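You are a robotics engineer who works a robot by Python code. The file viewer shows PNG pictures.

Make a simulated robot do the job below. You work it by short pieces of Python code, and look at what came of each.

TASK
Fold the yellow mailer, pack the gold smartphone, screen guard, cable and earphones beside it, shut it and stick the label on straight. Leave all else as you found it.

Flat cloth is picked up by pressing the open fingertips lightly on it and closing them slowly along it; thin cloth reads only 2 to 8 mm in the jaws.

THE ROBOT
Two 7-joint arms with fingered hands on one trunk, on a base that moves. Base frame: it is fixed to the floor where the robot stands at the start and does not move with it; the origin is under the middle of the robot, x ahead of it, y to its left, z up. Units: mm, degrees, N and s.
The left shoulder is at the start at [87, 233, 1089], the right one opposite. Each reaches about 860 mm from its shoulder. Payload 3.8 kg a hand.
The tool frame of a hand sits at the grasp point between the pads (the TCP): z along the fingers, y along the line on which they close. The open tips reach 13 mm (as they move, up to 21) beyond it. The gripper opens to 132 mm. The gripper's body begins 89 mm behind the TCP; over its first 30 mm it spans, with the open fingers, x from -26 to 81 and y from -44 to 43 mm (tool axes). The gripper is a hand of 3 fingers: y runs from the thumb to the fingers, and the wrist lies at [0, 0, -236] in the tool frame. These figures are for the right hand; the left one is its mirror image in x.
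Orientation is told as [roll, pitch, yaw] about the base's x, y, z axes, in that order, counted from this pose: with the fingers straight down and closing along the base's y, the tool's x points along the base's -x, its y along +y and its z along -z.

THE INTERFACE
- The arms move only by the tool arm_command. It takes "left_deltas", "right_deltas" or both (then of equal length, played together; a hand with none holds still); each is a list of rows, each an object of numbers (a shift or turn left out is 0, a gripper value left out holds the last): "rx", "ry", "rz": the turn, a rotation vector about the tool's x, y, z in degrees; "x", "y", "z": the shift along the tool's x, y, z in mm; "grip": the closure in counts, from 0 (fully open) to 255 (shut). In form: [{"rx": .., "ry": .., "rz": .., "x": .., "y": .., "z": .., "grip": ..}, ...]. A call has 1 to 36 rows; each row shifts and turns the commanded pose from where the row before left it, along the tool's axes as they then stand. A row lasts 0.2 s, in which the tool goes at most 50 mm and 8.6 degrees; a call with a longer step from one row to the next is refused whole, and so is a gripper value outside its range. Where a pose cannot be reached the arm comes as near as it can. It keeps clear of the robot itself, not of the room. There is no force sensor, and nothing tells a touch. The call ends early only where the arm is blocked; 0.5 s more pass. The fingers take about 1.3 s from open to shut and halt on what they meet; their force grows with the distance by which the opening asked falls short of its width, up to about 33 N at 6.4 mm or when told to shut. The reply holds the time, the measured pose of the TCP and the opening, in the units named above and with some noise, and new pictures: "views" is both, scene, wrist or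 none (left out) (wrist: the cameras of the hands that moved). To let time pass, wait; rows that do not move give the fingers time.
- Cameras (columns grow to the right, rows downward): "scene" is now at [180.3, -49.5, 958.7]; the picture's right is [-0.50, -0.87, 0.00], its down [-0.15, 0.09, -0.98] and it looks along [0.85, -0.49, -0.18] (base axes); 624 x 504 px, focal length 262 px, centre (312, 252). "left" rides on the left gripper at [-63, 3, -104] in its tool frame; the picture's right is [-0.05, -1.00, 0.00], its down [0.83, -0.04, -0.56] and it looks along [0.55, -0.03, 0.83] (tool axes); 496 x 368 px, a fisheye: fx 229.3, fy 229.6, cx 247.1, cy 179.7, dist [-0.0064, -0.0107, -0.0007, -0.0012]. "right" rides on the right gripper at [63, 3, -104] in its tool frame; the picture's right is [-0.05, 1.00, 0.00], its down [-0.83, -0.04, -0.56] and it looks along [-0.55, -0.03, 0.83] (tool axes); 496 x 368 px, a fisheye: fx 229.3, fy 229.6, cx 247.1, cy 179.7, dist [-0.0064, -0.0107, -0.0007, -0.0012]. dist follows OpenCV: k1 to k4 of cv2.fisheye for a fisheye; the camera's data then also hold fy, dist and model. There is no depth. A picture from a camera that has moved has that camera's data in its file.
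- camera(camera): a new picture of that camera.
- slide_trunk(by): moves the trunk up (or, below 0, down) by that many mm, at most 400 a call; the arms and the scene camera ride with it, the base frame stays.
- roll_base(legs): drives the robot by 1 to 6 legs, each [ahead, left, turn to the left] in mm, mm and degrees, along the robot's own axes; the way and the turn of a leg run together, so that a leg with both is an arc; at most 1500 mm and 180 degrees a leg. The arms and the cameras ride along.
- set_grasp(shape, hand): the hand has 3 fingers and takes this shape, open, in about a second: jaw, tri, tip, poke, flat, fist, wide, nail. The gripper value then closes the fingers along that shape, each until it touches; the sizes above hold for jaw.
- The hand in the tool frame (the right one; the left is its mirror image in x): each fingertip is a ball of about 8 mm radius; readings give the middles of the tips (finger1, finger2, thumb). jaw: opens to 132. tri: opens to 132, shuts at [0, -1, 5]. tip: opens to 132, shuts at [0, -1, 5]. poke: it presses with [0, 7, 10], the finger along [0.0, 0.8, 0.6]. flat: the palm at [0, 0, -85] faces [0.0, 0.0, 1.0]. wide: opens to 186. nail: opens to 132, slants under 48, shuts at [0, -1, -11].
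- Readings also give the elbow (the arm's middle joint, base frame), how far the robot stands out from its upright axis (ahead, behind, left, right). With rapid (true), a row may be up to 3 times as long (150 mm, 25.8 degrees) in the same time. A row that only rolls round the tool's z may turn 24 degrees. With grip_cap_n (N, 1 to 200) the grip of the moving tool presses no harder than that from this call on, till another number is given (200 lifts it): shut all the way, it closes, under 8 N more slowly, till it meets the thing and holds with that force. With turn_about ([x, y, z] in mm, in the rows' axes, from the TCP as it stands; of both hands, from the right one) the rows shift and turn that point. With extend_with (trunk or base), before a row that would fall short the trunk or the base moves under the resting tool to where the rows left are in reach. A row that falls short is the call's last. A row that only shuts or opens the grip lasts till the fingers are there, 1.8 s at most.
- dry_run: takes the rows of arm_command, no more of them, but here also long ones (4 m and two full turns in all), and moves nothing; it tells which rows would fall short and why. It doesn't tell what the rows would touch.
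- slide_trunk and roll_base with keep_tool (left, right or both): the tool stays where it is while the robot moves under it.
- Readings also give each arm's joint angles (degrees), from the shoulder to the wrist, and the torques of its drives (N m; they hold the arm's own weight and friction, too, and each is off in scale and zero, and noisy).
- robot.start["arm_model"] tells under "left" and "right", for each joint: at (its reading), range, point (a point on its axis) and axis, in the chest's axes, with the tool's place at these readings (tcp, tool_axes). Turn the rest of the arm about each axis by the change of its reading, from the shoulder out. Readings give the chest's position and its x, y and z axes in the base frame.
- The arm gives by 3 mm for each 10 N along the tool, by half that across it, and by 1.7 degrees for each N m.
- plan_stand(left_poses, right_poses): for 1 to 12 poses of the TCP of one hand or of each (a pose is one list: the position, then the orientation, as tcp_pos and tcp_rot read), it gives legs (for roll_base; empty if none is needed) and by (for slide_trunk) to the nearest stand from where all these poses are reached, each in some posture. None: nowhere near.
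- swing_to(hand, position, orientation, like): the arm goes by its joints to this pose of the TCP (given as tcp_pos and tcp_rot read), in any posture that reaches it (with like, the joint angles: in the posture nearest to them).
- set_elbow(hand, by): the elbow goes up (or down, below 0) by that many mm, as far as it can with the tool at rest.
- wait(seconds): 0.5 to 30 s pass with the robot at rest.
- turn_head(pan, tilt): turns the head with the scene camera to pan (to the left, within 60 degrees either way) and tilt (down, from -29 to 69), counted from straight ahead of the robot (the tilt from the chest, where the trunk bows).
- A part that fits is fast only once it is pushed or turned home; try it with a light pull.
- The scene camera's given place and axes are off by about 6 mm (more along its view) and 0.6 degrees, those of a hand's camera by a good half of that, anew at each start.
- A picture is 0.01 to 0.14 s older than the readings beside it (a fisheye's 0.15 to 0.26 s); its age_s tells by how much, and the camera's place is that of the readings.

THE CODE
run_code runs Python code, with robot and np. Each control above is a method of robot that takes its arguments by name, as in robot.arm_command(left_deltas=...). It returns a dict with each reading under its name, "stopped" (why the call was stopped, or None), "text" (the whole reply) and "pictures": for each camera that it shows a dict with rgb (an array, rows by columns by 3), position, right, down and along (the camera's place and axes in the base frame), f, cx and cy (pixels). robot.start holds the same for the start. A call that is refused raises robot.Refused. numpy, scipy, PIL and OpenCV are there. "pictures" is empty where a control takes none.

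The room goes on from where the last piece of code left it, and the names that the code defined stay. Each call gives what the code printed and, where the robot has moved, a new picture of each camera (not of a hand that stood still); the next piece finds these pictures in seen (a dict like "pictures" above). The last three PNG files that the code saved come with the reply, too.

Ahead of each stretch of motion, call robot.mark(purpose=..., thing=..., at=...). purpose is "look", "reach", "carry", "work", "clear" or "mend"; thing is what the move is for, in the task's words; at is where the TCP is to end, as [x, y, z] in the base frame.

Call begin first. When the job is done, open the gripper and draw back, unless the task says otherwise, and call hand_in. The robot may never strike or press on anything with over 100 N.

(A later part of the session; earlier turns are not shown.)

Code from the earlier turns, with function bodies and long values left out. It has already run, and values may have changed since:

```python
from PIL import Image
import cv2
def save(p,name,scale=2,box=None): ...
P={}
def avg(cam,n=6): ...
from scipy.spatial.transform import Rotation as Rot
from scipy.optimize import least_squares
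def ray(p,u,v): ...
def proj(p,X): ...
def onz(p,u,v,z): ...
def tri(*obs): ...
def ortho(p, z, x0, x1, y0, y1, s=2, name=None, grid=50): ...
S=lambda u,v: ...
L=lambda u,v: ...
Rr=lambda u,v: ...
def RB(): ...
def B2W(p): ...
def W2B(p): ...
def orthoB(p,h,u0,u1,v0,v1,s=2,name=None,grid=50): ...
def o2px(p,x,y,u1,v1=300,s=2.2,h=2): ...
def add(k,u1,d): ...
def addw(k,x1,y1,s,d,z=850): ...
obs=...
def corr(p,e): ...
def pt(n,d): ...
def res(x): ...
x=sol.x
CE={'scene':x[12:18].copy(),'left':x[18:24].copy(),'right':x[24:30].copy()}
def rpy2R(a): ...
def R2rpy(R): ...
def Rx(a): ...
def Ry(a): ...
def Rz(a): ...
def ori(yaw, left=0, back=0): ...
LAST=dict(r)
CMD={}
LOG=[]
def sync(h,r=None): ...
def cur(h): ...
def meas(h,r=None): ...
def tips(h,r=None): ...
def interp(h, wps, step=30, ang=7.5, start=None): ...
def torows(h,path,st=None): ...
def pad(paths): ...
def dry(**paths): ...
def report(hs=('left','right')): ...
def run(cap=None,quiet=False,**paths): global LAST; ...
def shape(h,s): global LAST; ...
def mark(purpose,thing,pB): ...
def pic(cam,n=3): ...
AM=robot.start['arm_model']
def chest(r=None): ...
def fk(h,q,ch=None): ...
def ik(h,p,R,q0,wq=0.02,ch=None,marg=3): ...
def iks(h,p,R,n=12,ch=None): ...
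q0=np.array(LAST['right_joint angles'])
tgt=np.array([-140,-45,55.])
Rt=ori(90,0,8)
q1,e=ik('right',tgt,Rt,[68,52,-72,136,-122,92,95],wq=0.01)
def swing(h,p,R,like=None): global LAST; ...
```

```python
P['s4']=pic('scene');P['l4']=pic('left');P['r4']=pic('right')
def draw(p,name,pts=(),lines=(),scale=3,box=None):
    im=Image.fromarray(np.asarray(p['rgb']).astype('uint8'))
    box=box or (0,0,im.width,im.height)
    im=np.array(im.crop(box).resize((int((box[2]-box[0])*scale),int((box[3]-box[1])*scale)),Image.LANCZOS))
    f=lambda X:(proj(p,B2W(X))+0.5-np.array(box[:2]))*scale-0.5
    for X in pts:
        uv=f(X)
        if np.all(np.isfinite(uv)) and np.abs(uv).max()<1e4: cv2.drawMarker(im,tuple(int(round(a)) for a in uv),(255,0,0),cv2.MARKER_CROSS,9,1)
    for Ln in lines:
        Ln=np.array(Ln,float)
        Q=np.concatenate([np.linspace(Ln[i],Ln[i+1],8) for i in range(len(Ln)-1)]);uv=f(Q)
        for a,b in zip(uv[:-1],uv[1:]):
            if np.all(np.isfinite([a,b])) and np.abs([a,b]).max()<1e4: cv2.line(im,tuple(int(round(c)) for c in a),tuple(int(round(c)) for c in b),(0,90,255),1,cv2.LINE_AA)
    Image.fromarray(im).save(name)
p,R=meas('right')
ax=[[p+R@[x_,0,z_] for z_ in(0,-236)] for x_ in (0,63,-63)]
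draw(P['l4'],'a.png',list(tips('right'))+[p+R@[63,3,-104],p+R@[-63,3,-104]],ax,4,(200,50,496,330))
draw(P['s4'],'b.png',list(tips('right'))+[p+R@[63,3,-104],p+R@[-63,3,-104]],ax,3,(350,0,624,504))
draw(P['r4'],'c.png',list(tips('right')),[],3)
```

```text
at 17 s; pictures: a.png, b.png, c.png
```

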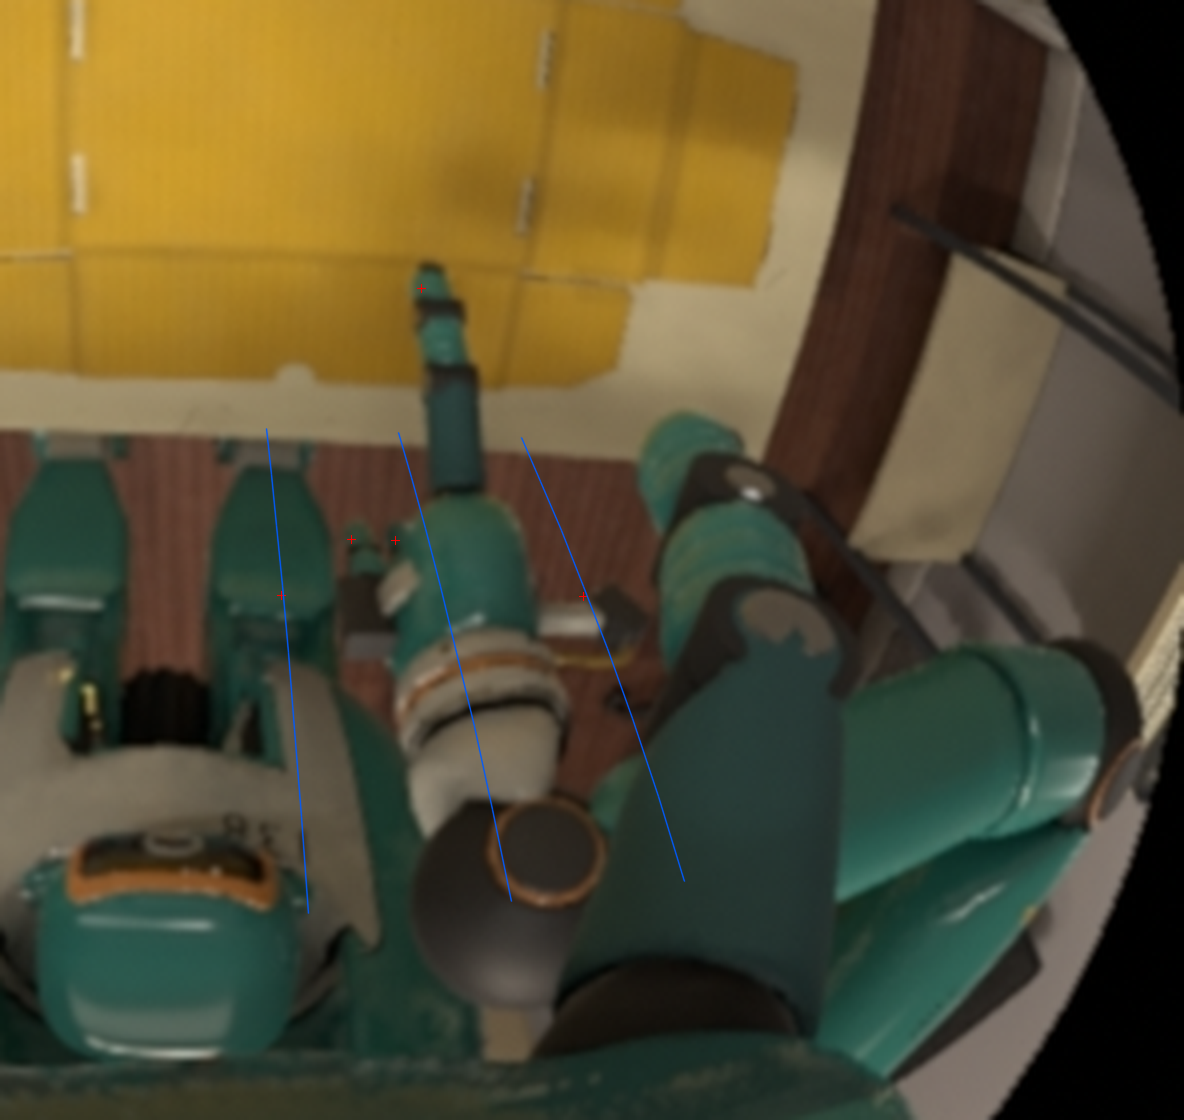

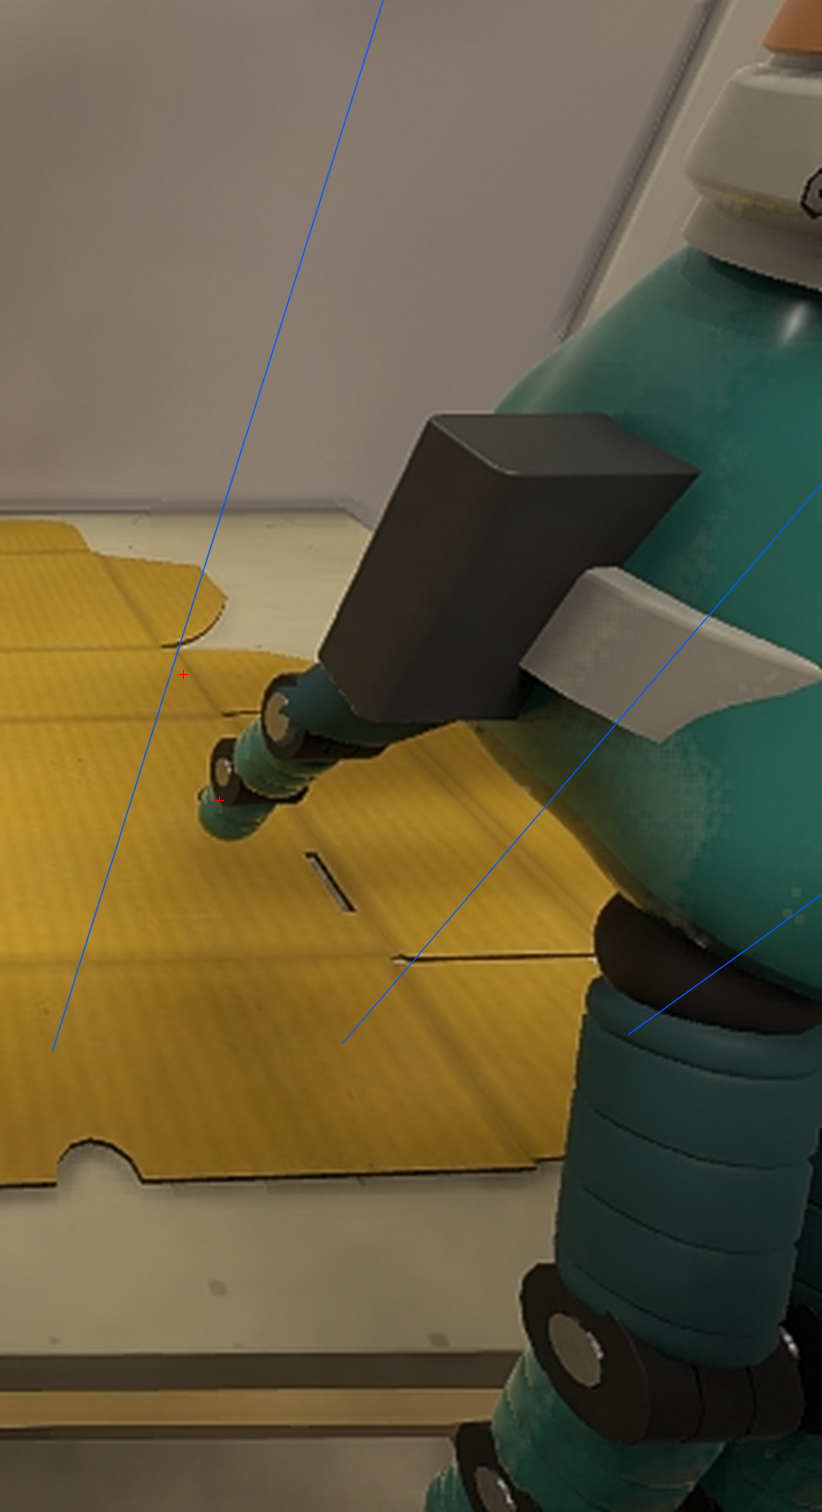

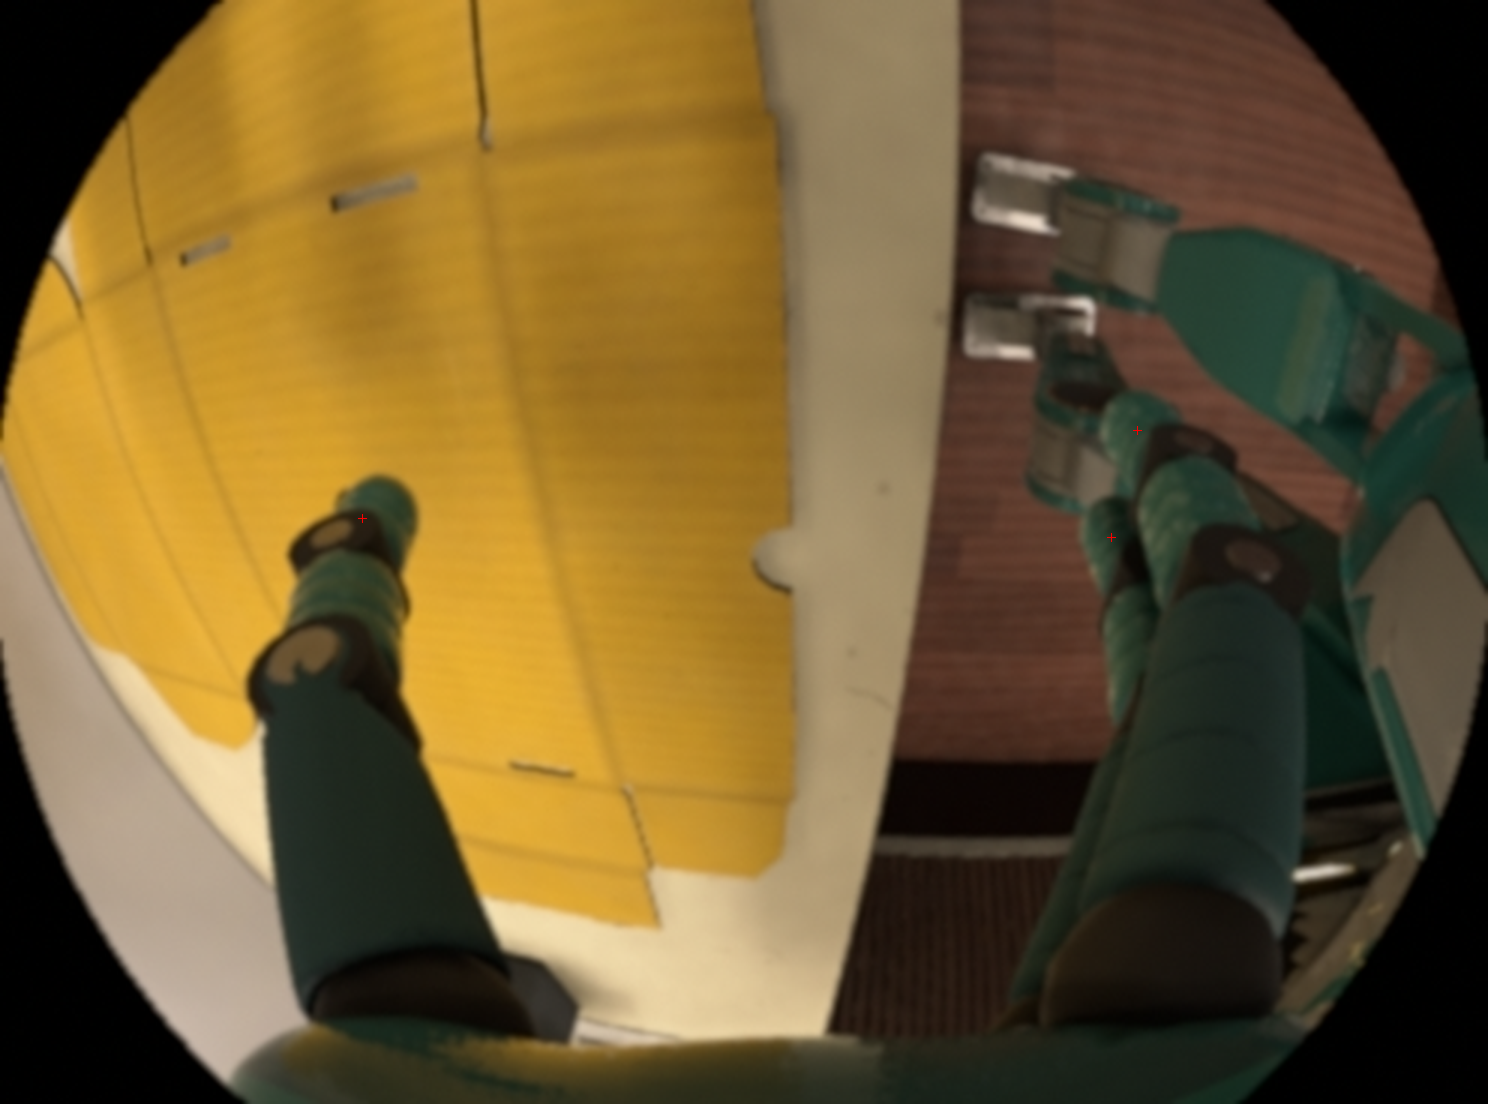

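```python
c1=lambda k:corr(P[k],CE['scene'])
print('card top right',W2B(tri((c1('s1'),315,84),(c1('s2'),313,180))[0]),'top left',W2B(tri((c1('s1'),110,99),(c1('s2'),119,180))[0]))
pl=interp('left',[([10,55,28],ori(90,35),255)])
pr=interp('right',[([-133,-45,22],ori(90,0,8),176,len(pl))])
d=dry(left=pl,right=pr)
if not any('short' in k for k in d):
    mark('reach','base and front wall of the yellow mailer',[10,55,28])
    run(left=pl,right=pr)
    print(LAST['right_fingertips'],LAST['left_fingertips'],W2B(LAST['left_elbow']))
```

```text
card top right [ 41.7 531.6 245.1] top left [ 46.7 907.6 245.9]
every row is in reach
left fingertips at the last pose, as now bent (base frame): [[585.0, -300.0, 865.0], [588.0, -319.0, 879.0], [733.0, -285.0, 873.0]]
right fingertips at the last pose, as now bent (base frame): [[464.0, -440.0, 855.0], [461.0, -416.0, 855.0], [608.0, -404.0, 877.0]]
left at [ 9.8 54.4 28.3] err [-0.2 -0.6  0.3] rot [-0.  -0.1 -0.2] w 41.5 q [ 73  47 -74  98 -86  49  61] 
   tips [[-17.0, 61.4, 17.2], [-16.2, 42.0, 29.7], [43.4, 51.2, 24.3]]
right at [-131.8  -45.8   22.9] err [ 1.2 -0.8  0.9] rot [-0.  -0.5 -0.2] w 41.1 q [  67   48  -70  134 -117   94   95] 
   tips [[-161.5, -57.7, 30.1], [-160.8, -33.5, 30.0], [-103.3, -46.0, 39.8]]
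[[12.0, 28.3, -11.5], [-12.2, 27.7, -11.3], [0.1, -30.7, -12.5]] [[-12.0, 26.8, 5.1], [11.1, 25.9, 6.0], [0.2, -33.6, 5.1]] [-125.1  449.8  275.6]
at 21 s; pictures: scene, right, left
```

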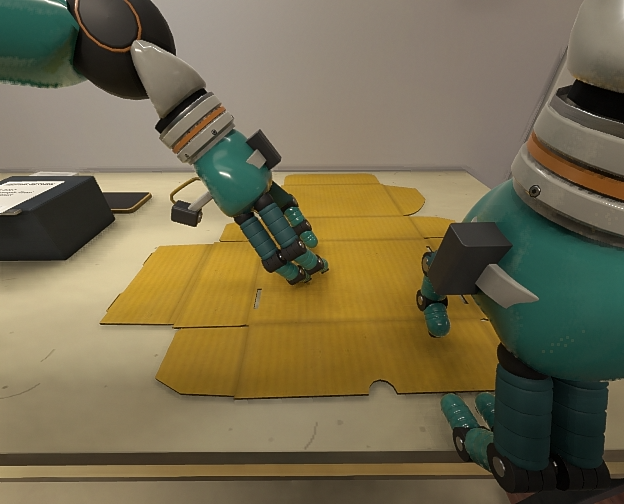

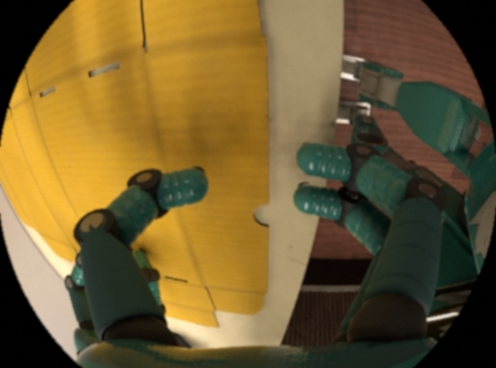

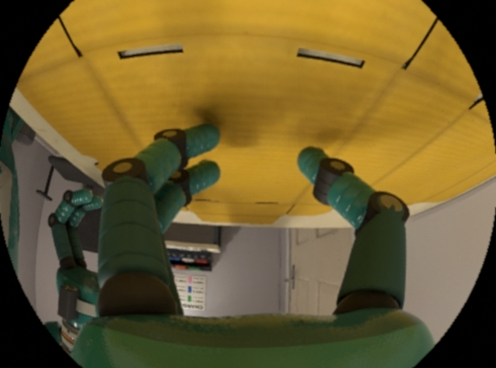

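```python
r=robot.camera(camera='left');print(r['text'])
print(LOG[-1]['text'])
P['s5']=pic('scene');P['l5']=pic('left');P['r5']=pic('right')
T=list(tips('right'))+list(tips('left'))
draw(P['l5'],'a.png',T,[],8,(20,130,240,300))
draw(P['s5'],'b.png',T,[],4,(230,180,624,504))
draw(P['r5'],'c.png',T,[],4,(60,110,460,300))
```

```text
taken
t: 20.8
left_tcp_pos: [658.6, -295.5, 875.6]
left_tcp_rot: [-0.1, 35.0, 98.9]
left_width: 41.5
left_shape: jaw
left_fingertips: [[-12.0, 26.8, 5.1], [11.1, 25.9, 6.0], [0.2, -33.6, 5.1]]
left_joint angles: [72.7, 47.3, -73.6, 98.5, -86.5, 49.1, 60.7]
left_joint torques: [14.99, 5.77, 6.26, 1.31, 0.09, -0.31, -0.01]
left_elbow: [462.5, 73.3, 1122.9]
right_tcp_pos: [534.8, -417.0, 870.2]
right_tcp_rot: [-8.5, 0.0, 99.0]
right_width: 41.1
right_shape: nail
right_fingertips: [[12.0, 28.3, -11.5], [-12.2, 27.7, -11.3], [0.1, -30.7, -12.5]]
right_joint angles: [67.0, 47.5, -70.1, 133.7, -117.3, 93.8, 95.2]
right_joint torques: [12.58, 4.42, 5.91, 0.9, -0.02, 0.04, 0.02]
right_elbow: [550.7, -715.2, 1098.4]
left joints allow a turn about the tool's z of: [230.0, -110.0]
right joints allow a turn about the tool's z of: [90.0, -320.0]
trunk travel left (down, up): [-482.0, -1.0]
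robot x, y, heading: [210.4, -349.7, 6.9]
stands out: [518.0, 280.0, 458.0, 463.0]
chest position: [195.2, -354.8, 1183.2]
chest axes: [[0.9848, 0.1242, -0.1217], [-0.1252, 0.9921, 0.0], [0.1208, 0.0152, 0.9926]]
head pan, tilt: [-0.1, 36.1]
at 22 s; pictures: a.png, b.png, c.png
```

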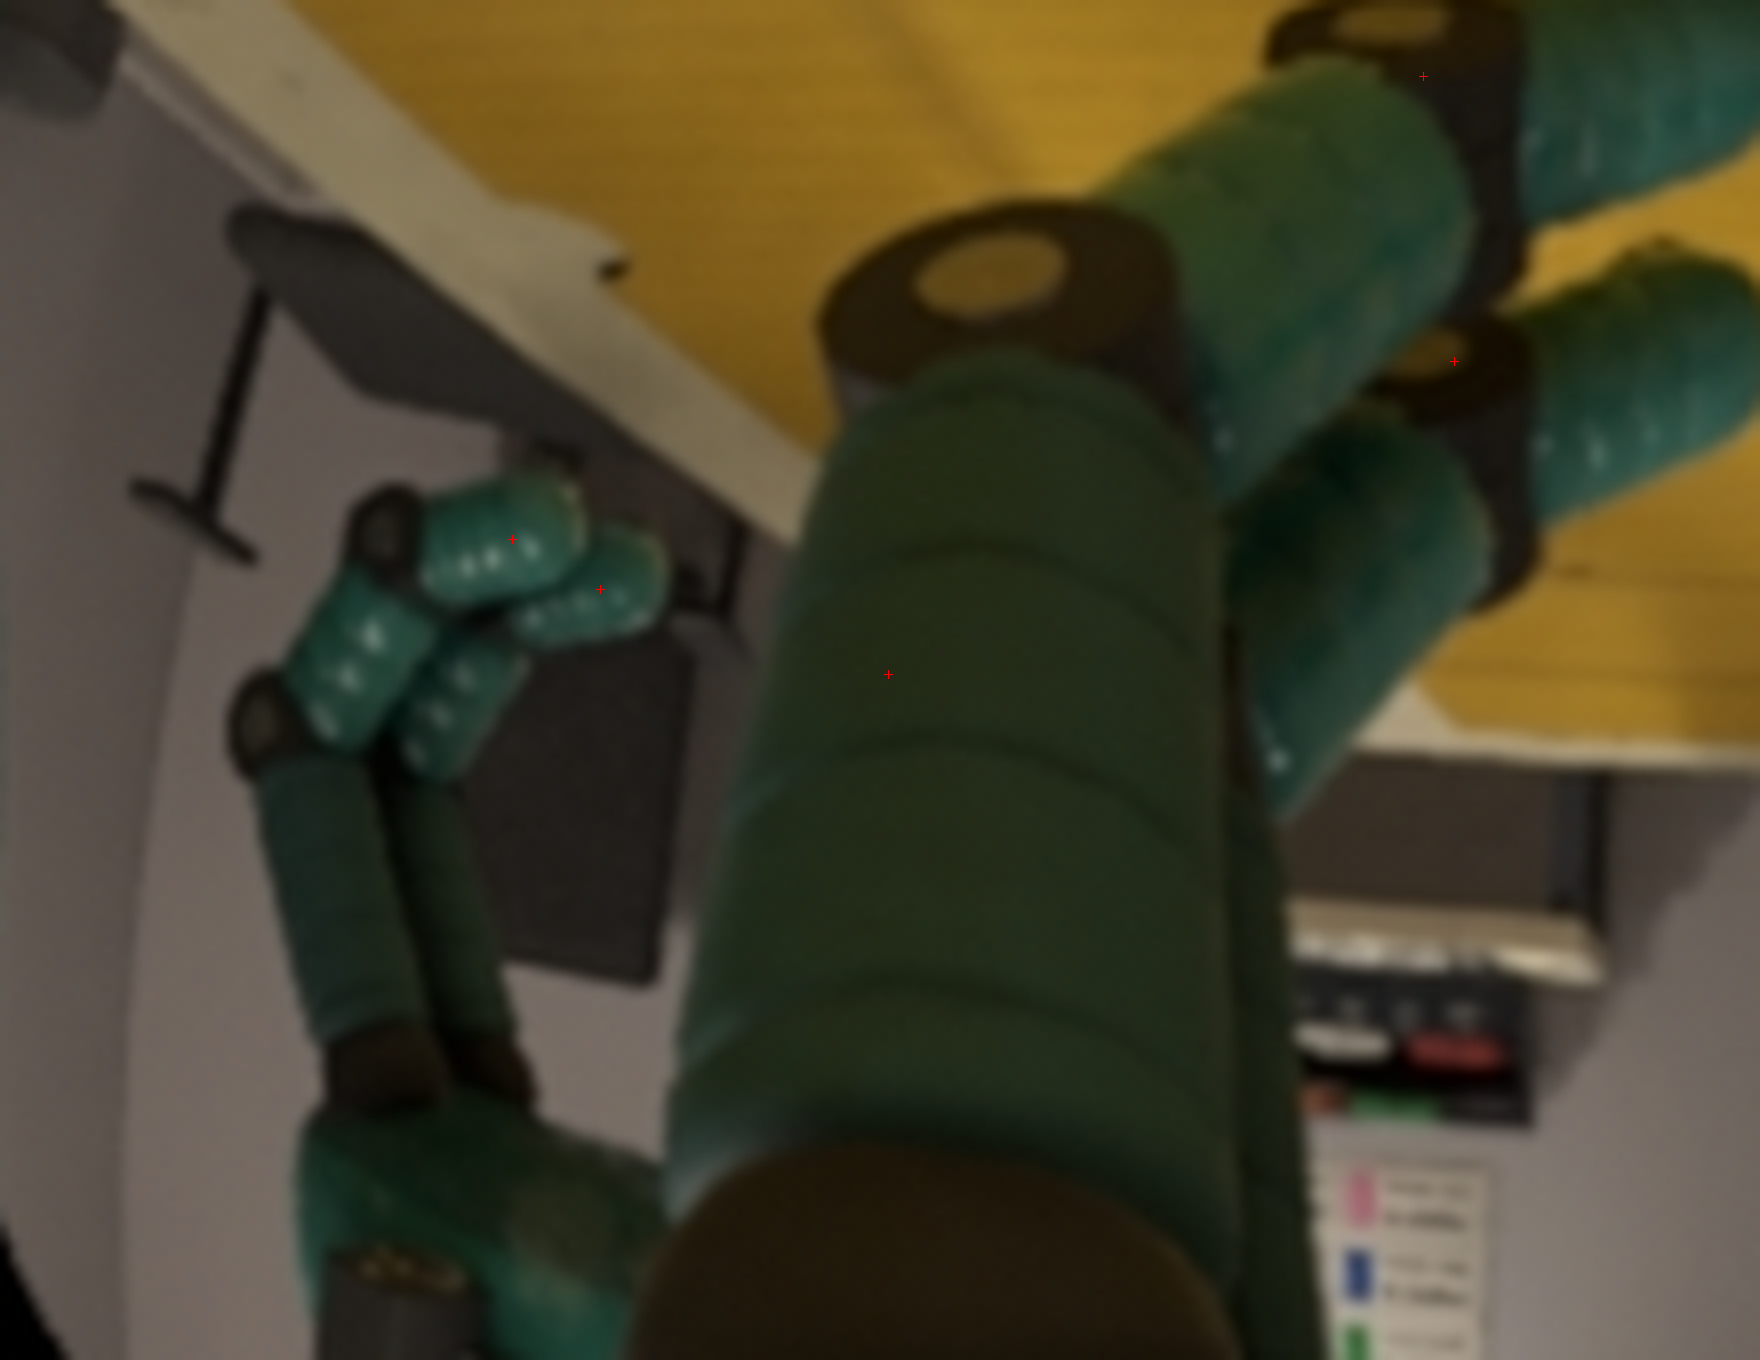

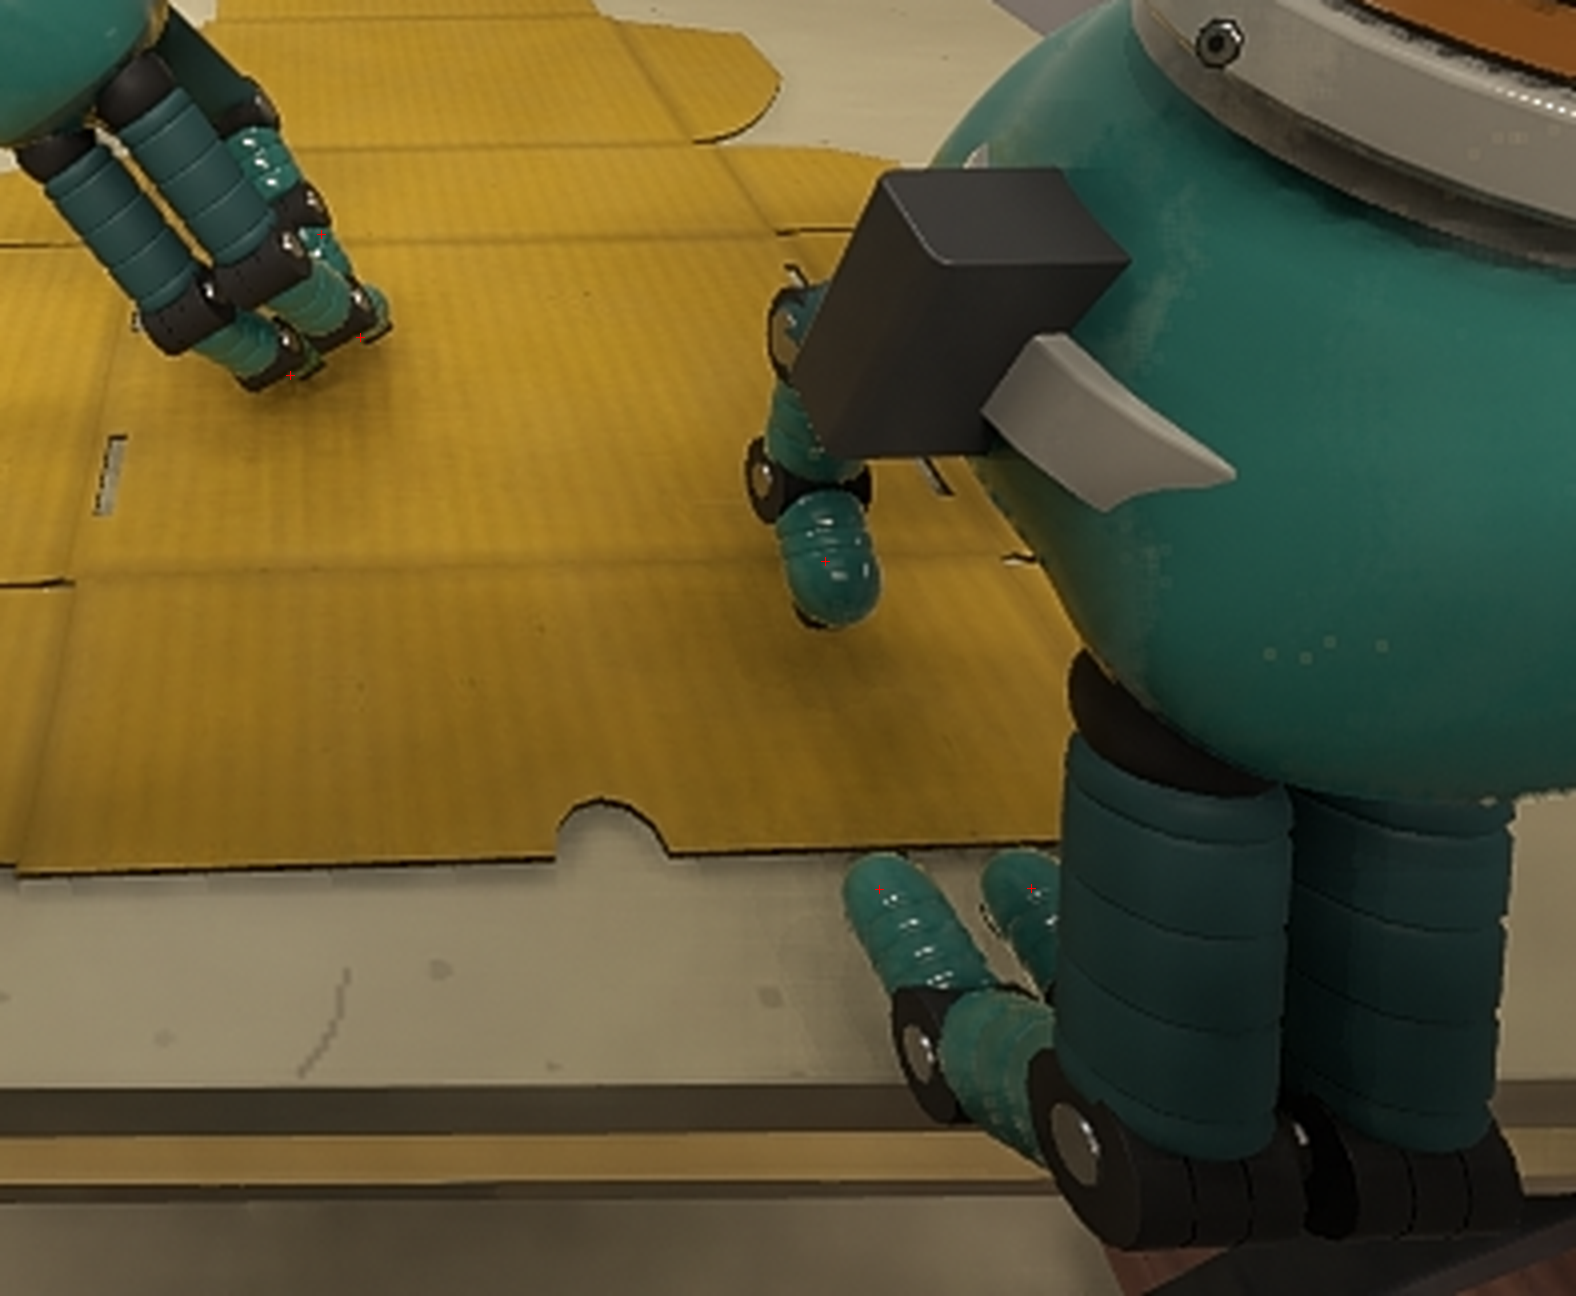

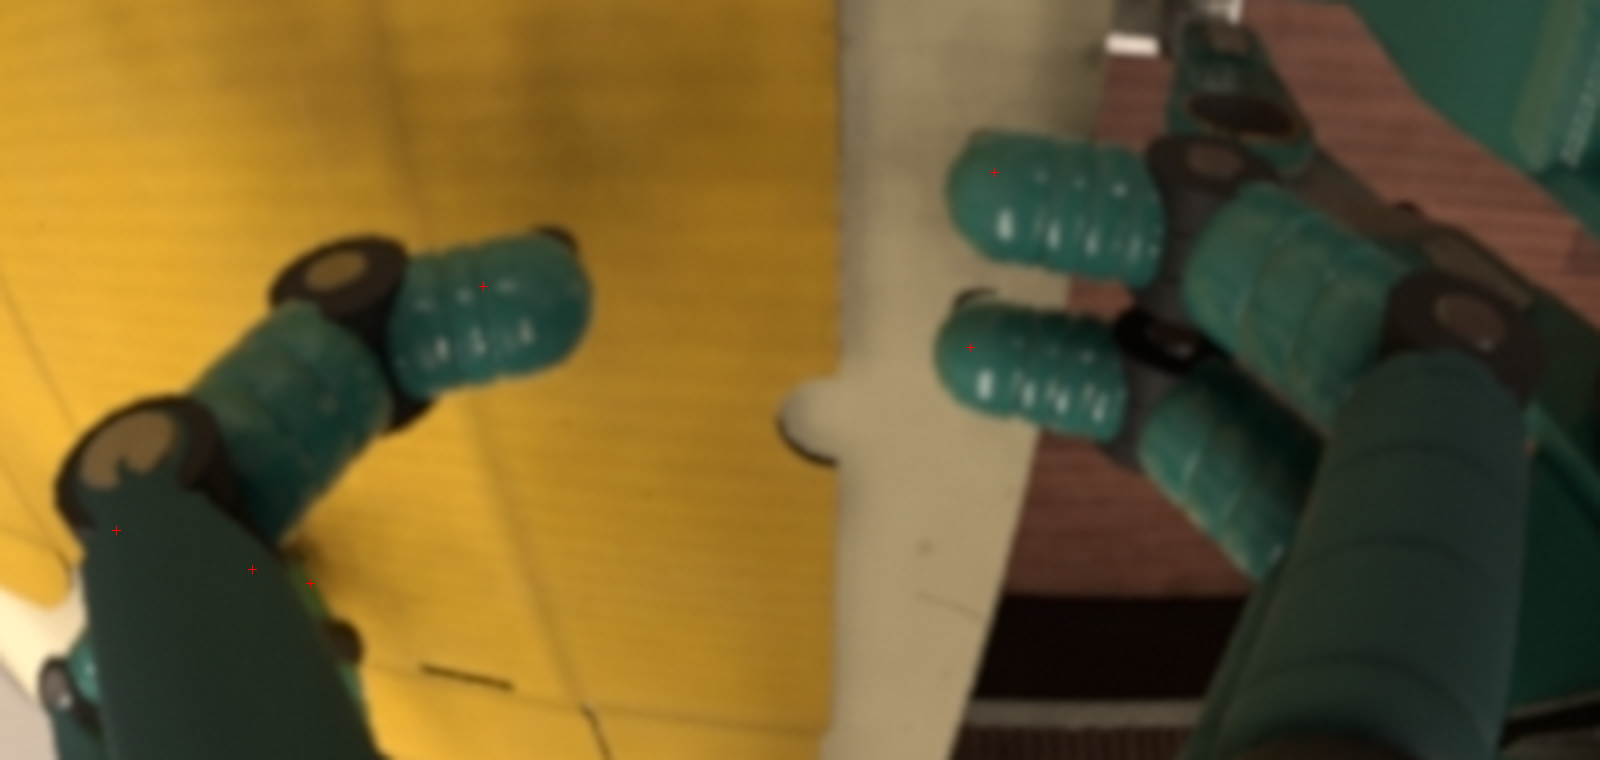

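```python
def rd():
    global LAST
    LAST=robot.wait(seconds=0.5); return LAST
rd();report();print(LAST['left_fingertips'],LAST['left_joint torques'],LAST['right_joint torques'])
P['s5']=pic('scene');P['l5']=pic('left')
T=list(tips('right'))+list(tips('left'))
draw(P['l5'],'a.png',T,[],3)
draw(P['s5'],'b.png',T,[],6,(200,160,380,320))
```

```text
left at [ 9.7 54.5 28.3] err [-0.3 -0.5  0.3] rot [-0.  -0.1 -0.2] w 0.1 q [ 73  47 -74  98 -86  49  61] 
   tips [[6.9, 62.0, 18.4], [6.2, 42.1, 31.9], [15.7, 52.8, 26.0]]
right at [-131.3  -46.    23.2] err [ 1.7 -1.   1.2] rot [-0.1 -0.5  0. ] w 41.1 q [  67   48  -70  134 -117   94   95] 
   tips [[-161.0, -58.0, 30.4], [-160.4, -33.8, 30.3], [-102.8, -46.0, 40.1]]
[[-11.9, 2.8, 3.8], [12.2, 3.4, 4.1], [0.0, -6.0, 2.8]] [14.98, 5.63, 6.98, 1.45, 0.15, -0.29, -0.01] [12.1, 3.79, 5.46, 0.99, -0.07, 0.08, 0.03]
at 22 s; pictures: scene, left, a.png, b.png
```

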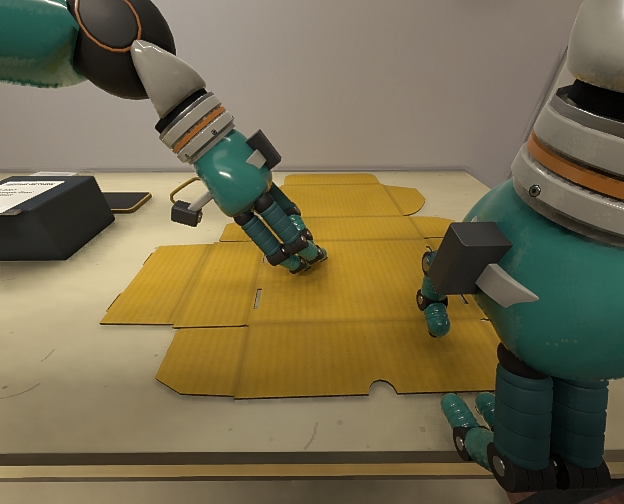

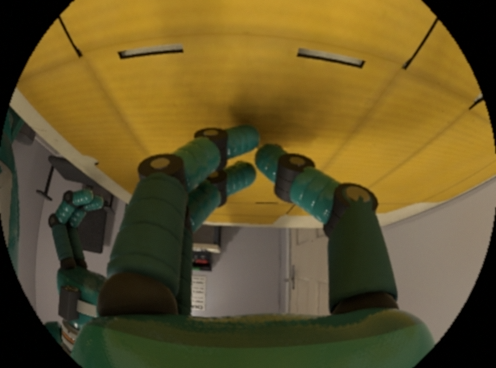

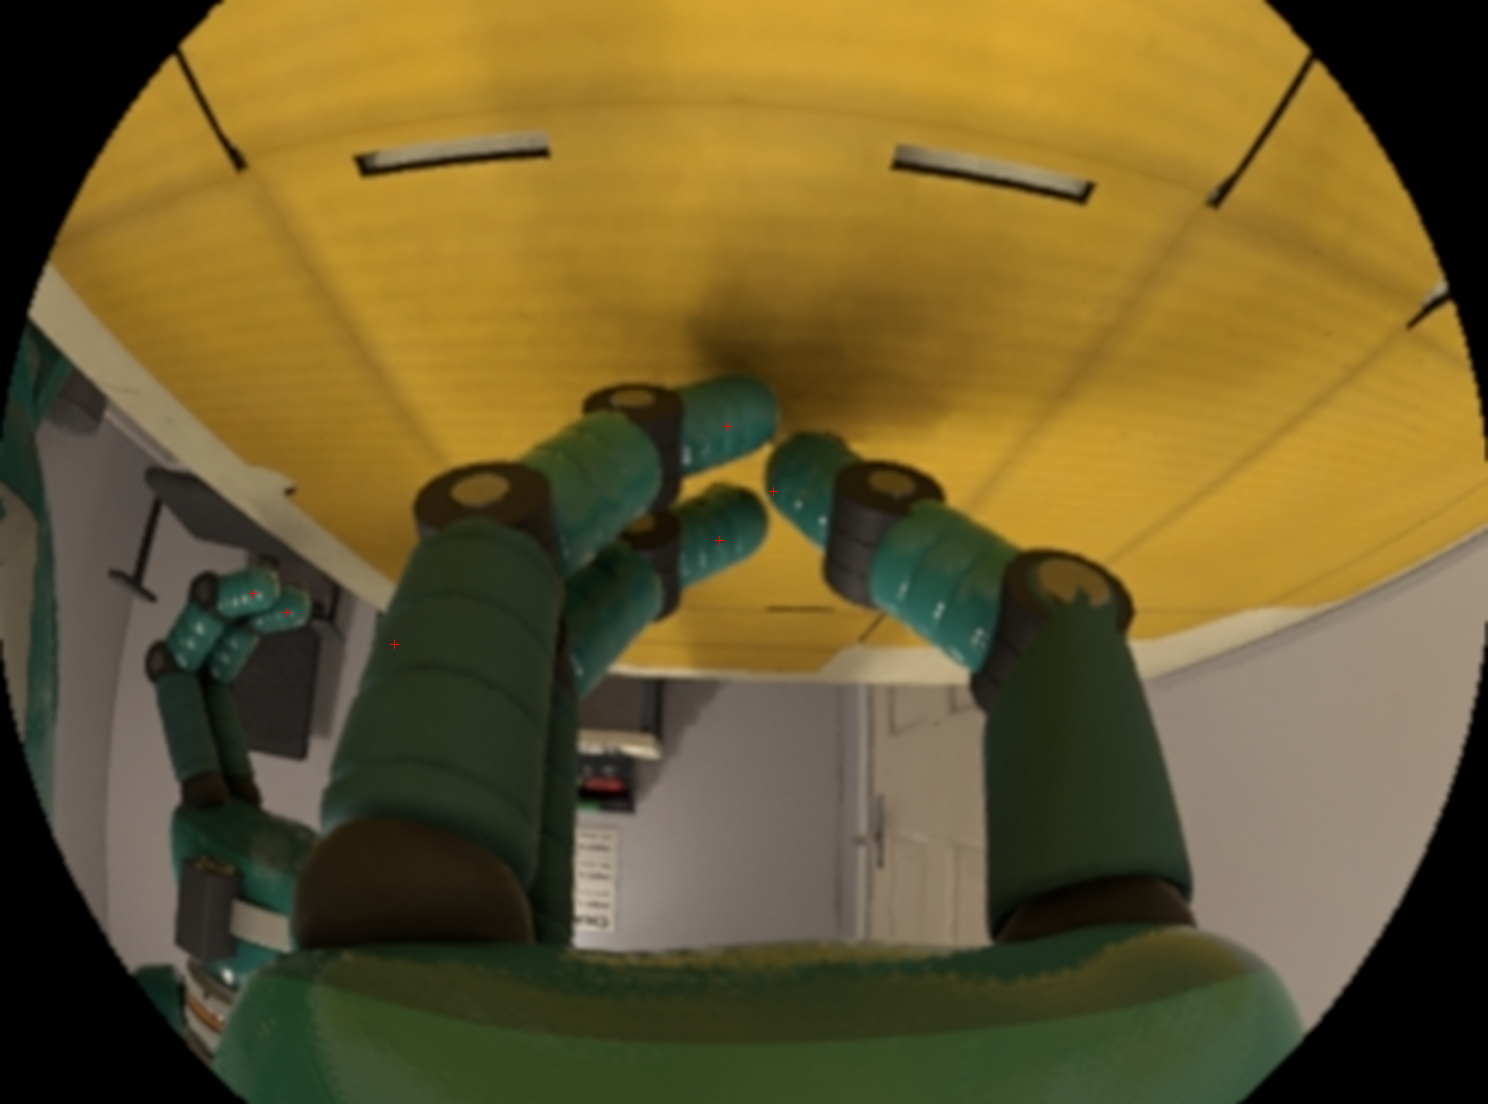

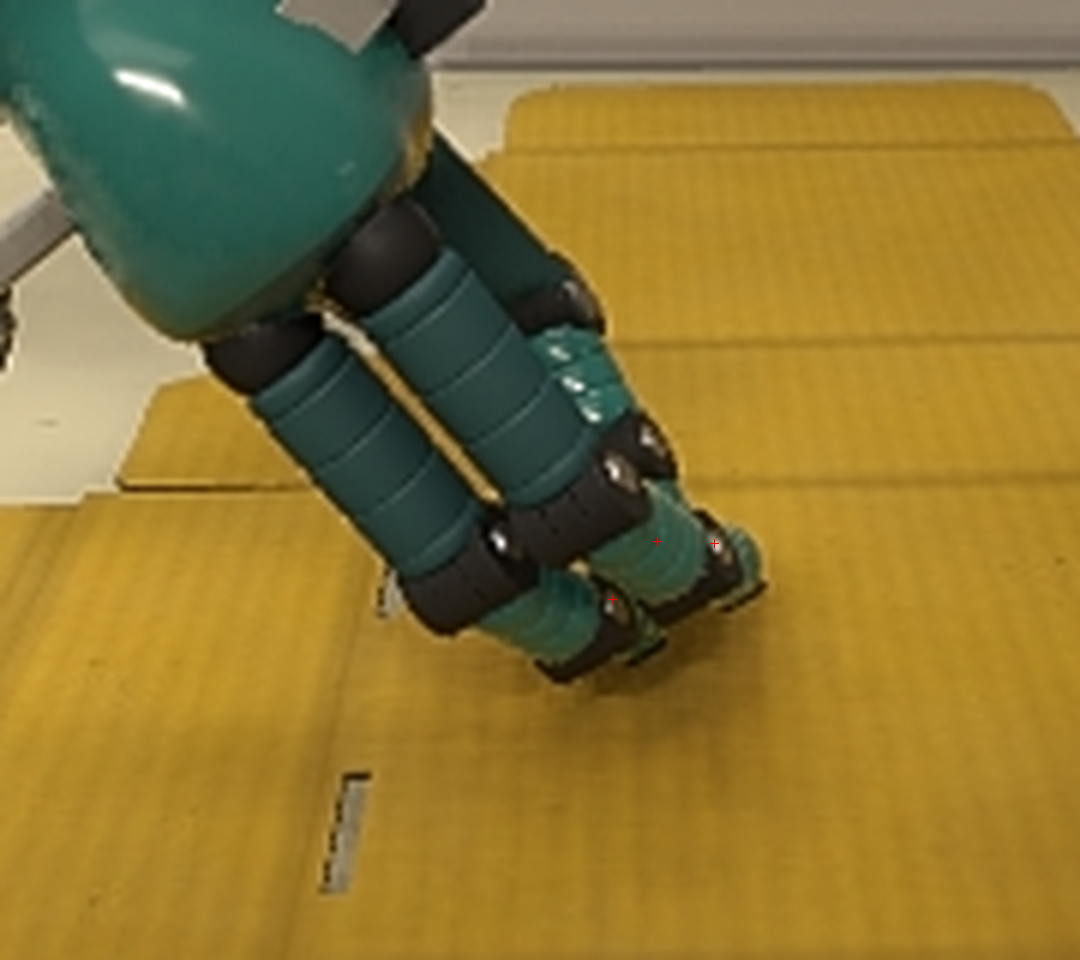

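```python
RAW={k:P[k] for k in P if k[1] in '0123'}
for k in ('l5','r4','r5','s5','l4','s4'): RAW[k]=corr(P[k],-CE[{'l':'left','r':'right','s':'scene'}[k[0]]])
z=lambda x_,y_,s,b=(0,0):np.array([(x_+.5)/s-.5+b[0],(y_+.5)/s-.5+b[1]])
obs2=list(obs)+[('l5','sLN',z(453,154,3)),('l5','sLF',z(992,174,3)),('l5','sRF',z(800,608,3)),
 ('r4','sRN',z(374,194,3)),('r4','sRF',z(206,252,3)),('r4','sLN',z(542,769,3)),('r4','fR',z(772,117,3)),('r4','fL',z(793,800,3)),('r4','iLN',z(660,927,3)),('r5','sLN',z(467,677,4,(60,110)))]
TR=B2W(tips('right'));TL=B2W(tips('left'))
obs3=[('r5',TR[0],z(1012,195,4,(60,110))),('r5',TR[1],z(993,357,4,(60,110))),('r5',TR[2],z(527,302,4,(60,110))),
 ('l5',TL[0],z(738,415,3)),('l5',TL[1],z(731,521,3)),('l5',TL[2],z(803,470,3)),
 ('l5',TR[1],z(530,525,8,(20,130))),('l5',TR[0],z(622,572,8,(20,130))),
 ('s5',TR[1],z(886,897,4,(230,180))),('s5',TR[0],z(1022,888,4,(230,180))),('s5',TR[2],z(832,578,4,(230,180)))]
def res2(x):
    R=Rot.from_euler('z',x[3],degrees=True).as_matrix();out=[]
    for k,n,uv in obs2:
        e=x[12+6*'slr'.index(k[0]):][:6]
        X=R@pt(n,x[4:12])+x[:3]
        if k[1] in '012': X=X+np.r_[x[30:32],0]
        out+=list((proj(corr(RAW[k],e),X)-uv)/(0.5 if k[1] in '0123' else 0.8))
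    for k,X,uv in obs3:
        out+=list((proj(corr(RAW[k],x[12+6*'slr'.index(k[0]):][:6]),X)-uv)/2.0)
    out+=list(x[12:18]/[3,3,5,.4,.4,.4])+list(x[18:24]/[2,2,3,.25,.25,.25])+list(x[24:30]/[2,2,3,.25,.25,.25])+list(x[30:32]/1.5)
    return np.array(out)
sol=least_squares(res2,x,loss='soft_l1');x2=sol.x
np.set_printoptions(precision=2)
print(x2[:4],x2[4:12]);print(x2[12:30].reshape(3,6),x2[30:]);rr=res2(x2);print(np.sqrt(np.mean(rr**2)));print(rr[2*len(obs):-20].reshape(-1,2).T)
np.set_printoptions(precision=1)
```

```text
[ 658.16 -350.14  851.82    8.92] [ 66.37 260.24  38.05 109.73 122.6  180.77 141.2  113.33]
[[ 3.35 -1.44 -0.6   0.14 -0.16  0.04]
 [-3.05  5.72 -3.7   0.07  0.19  0.25]
 [-3.87 -2.56  1.6  -0.22 -0.37  0.16]] [ 0.31 -1.69]
0.9849001864491274
[[-0.44 -0.97  0.88 -0.72 -0.73 -1.14  0.79 -0.99 -0.84  0.2  -1.18 -1.64 -2.47  1.07  0.65 -2.45  0.61  0.26 -0.51  1.09 -0.84]
 [ 0.03 -0.34 -0.14 -0.85 -1.46 -1.48 -0.1  -0.25  0.05 -2.25 -0.3   0.19  0.53 -0.12  0.99  1.25  0.34  0.66 -0.57  0.31 -1.39]]
at 22 s; pictures: none, as the robot has not moved
```

```python
CE={'scene':x2[12:18].copy(),'left':x2[18:24].copy(),'right':x2[24:30].copy()}
def jac(h,r):
    q=r[h+'_joint angles'];p,R,pts,ax=fk(h,q,chest(r)); return np.array([np.cross(ax[i],(p-pts[i])/1000) for i in range(7)])
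def force(h,r0,r1=None):
    r1=r1 or LAST; dt=np.array(r1[h+'_joint torques'])-np.array(r0[h+'_joint torques'])
    w=np.array([1,1,1,1,3,3,3.]);return -np.linalg.lstsq(jac(h,r1)*w[:,None],dt*w,rcond=None)[0]
r0=LAST
mark('work','hold the mailer base, nails to the front wall edge',[-133,-45,3])
pl=interp('left',[([10,55,18],None,None,4)])
pr=interp('right',[([-128,-45,3],None,None,4)])
run(left=pl,right=pr);print(force('left',r0),force('right',r0),LAST['left_fingertips'],LAST['right_fingertips'])
```

```text
left at [ 9.6 54.2 21.8] err [-0.4 -0.8  3.8] rot [-0.1 -0.2  0.1] w 0.1 q [ 72  47 -74  98 -87  48  60] 
   tips [[13.5, 63.3, 14.0], [11.9, 43.4, 26.5], [7.8, 53.8, 21.9]]
right at [-127.7  -45.5    3.4] err [ 0.3 -0.5  0.4] rot [-0.1 -0.5  0. ] w 41.1 q [  65   47  -72  131 -120   92   93] 
   tips [[-157.3, -57.5, 10.6], [-156.7, -33.3, 10.5], [-99.1, -45.5, 20.3]]
[-3.2  1.6  9. ] [ 0.3 -0.  -1.1] [[-12.0, -3.8, 1.1], [11.5, -2.3, 2.3], [0.4, 1.8, 0.1]] [[12.0, 28.3, -11.5], [-12.2, 27.7, -11.3], [0.1, -30.7, -12.5]]
at 25 s; pictures: scene, right, left
```

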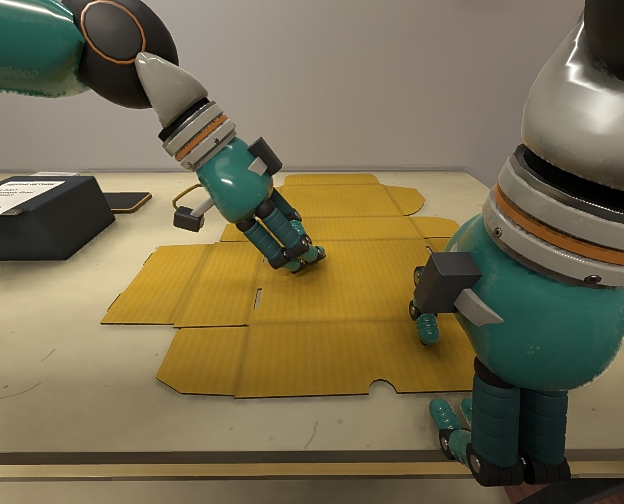

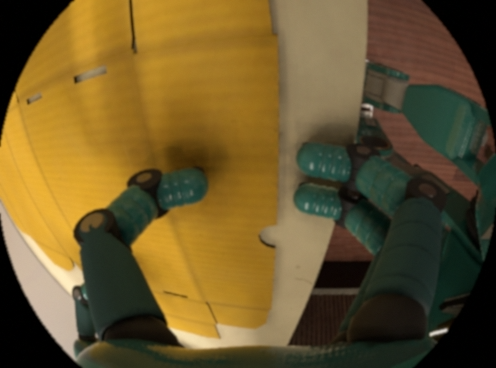

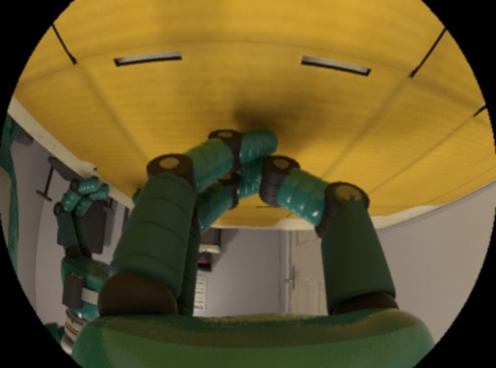

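```python
r1=LAST
run(right=interp('right',[([-126,-45,0],None,None,2)]));print(force('right',r1),LAST['right_fingertips'])
P['l6']=pic('left');draw(P['l6'],'a.png',list(tips('right')),[[[-141,-113,0],[-141,113,0]],[[-141,-113,4],[-141,113,4]]],10,(30,130,160,240))
```

```text
right at [-125.5  -44.     4. ] err [0.5 1.  4. ] rot [-0.1 -0.3  0. ] w 40.8 q [  65   47  -72  131 -120   92   93] 
   tips [[-155.2, -56.0, 11.3], [-154.6, -31.8, 11.2], [-96.9, -44.0, 20.8]]
[-1.7 -0.5  3.4] [[12.0, 28.3, -11.5], [-12.2, 27.7, -11.3], [0.1, -30.7, -12.5]]
at 26 s; pictures: scene, a.png
```

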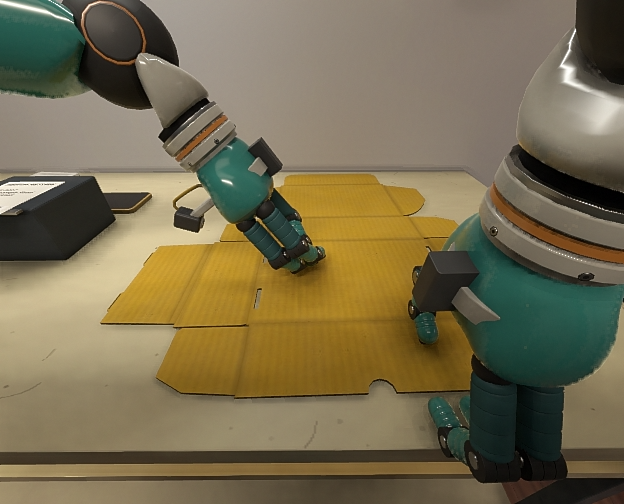

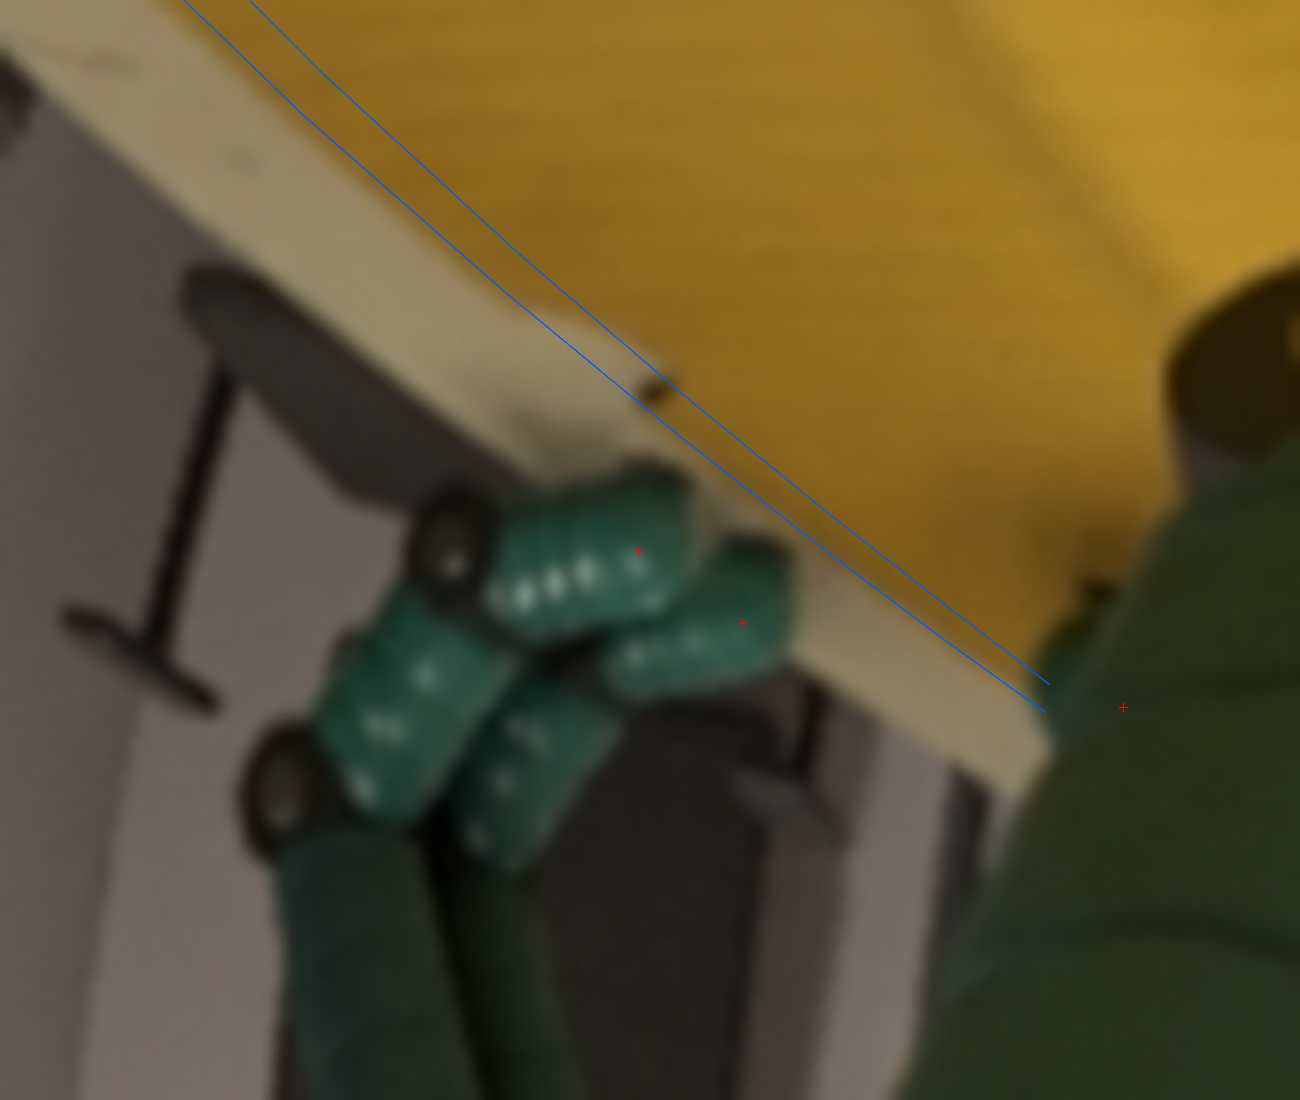

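```python
r2=LAST
mark('work','front wall of the yellow mailer',[-113,-45,1])
run(right=interp('right',[([-113,-45,1],None,None,4)]));print(force('right',r1),LAST['right_fingertips'])
P['l6']=pic('left');draw(P['l6'],'a.png',list(tips('right')),[[[-141,-113,0],[-141,113,0]],[[-141,-113,4],[-141,113,4]]],10,(30,130,160,240))
P['s6']=pic('scene');draw(P['s6'],'b.png',list(tips('right')),[],6,(330,330,520,460))
```

```text
right at [-112.8  -43.9    5.4] err [0.2 1.1 4.4] rot [-0.1 -0.3  0. ] w 41.0 q [  66   47  -71  128 -119   91   91] 
   tips [[-142.9, -56.1, 12.0], [-143.4, -31.8, 11.2], [-84.3, -43.9, 22.2]]
[-4.  -0.5  2.9] [[12.2, 28.8, -10.8], [-12.1, 29.4, -10.2], [0.1, -30.7, -12.5]]
at 29 s; pictures: scene, right, a.png, b.png
```

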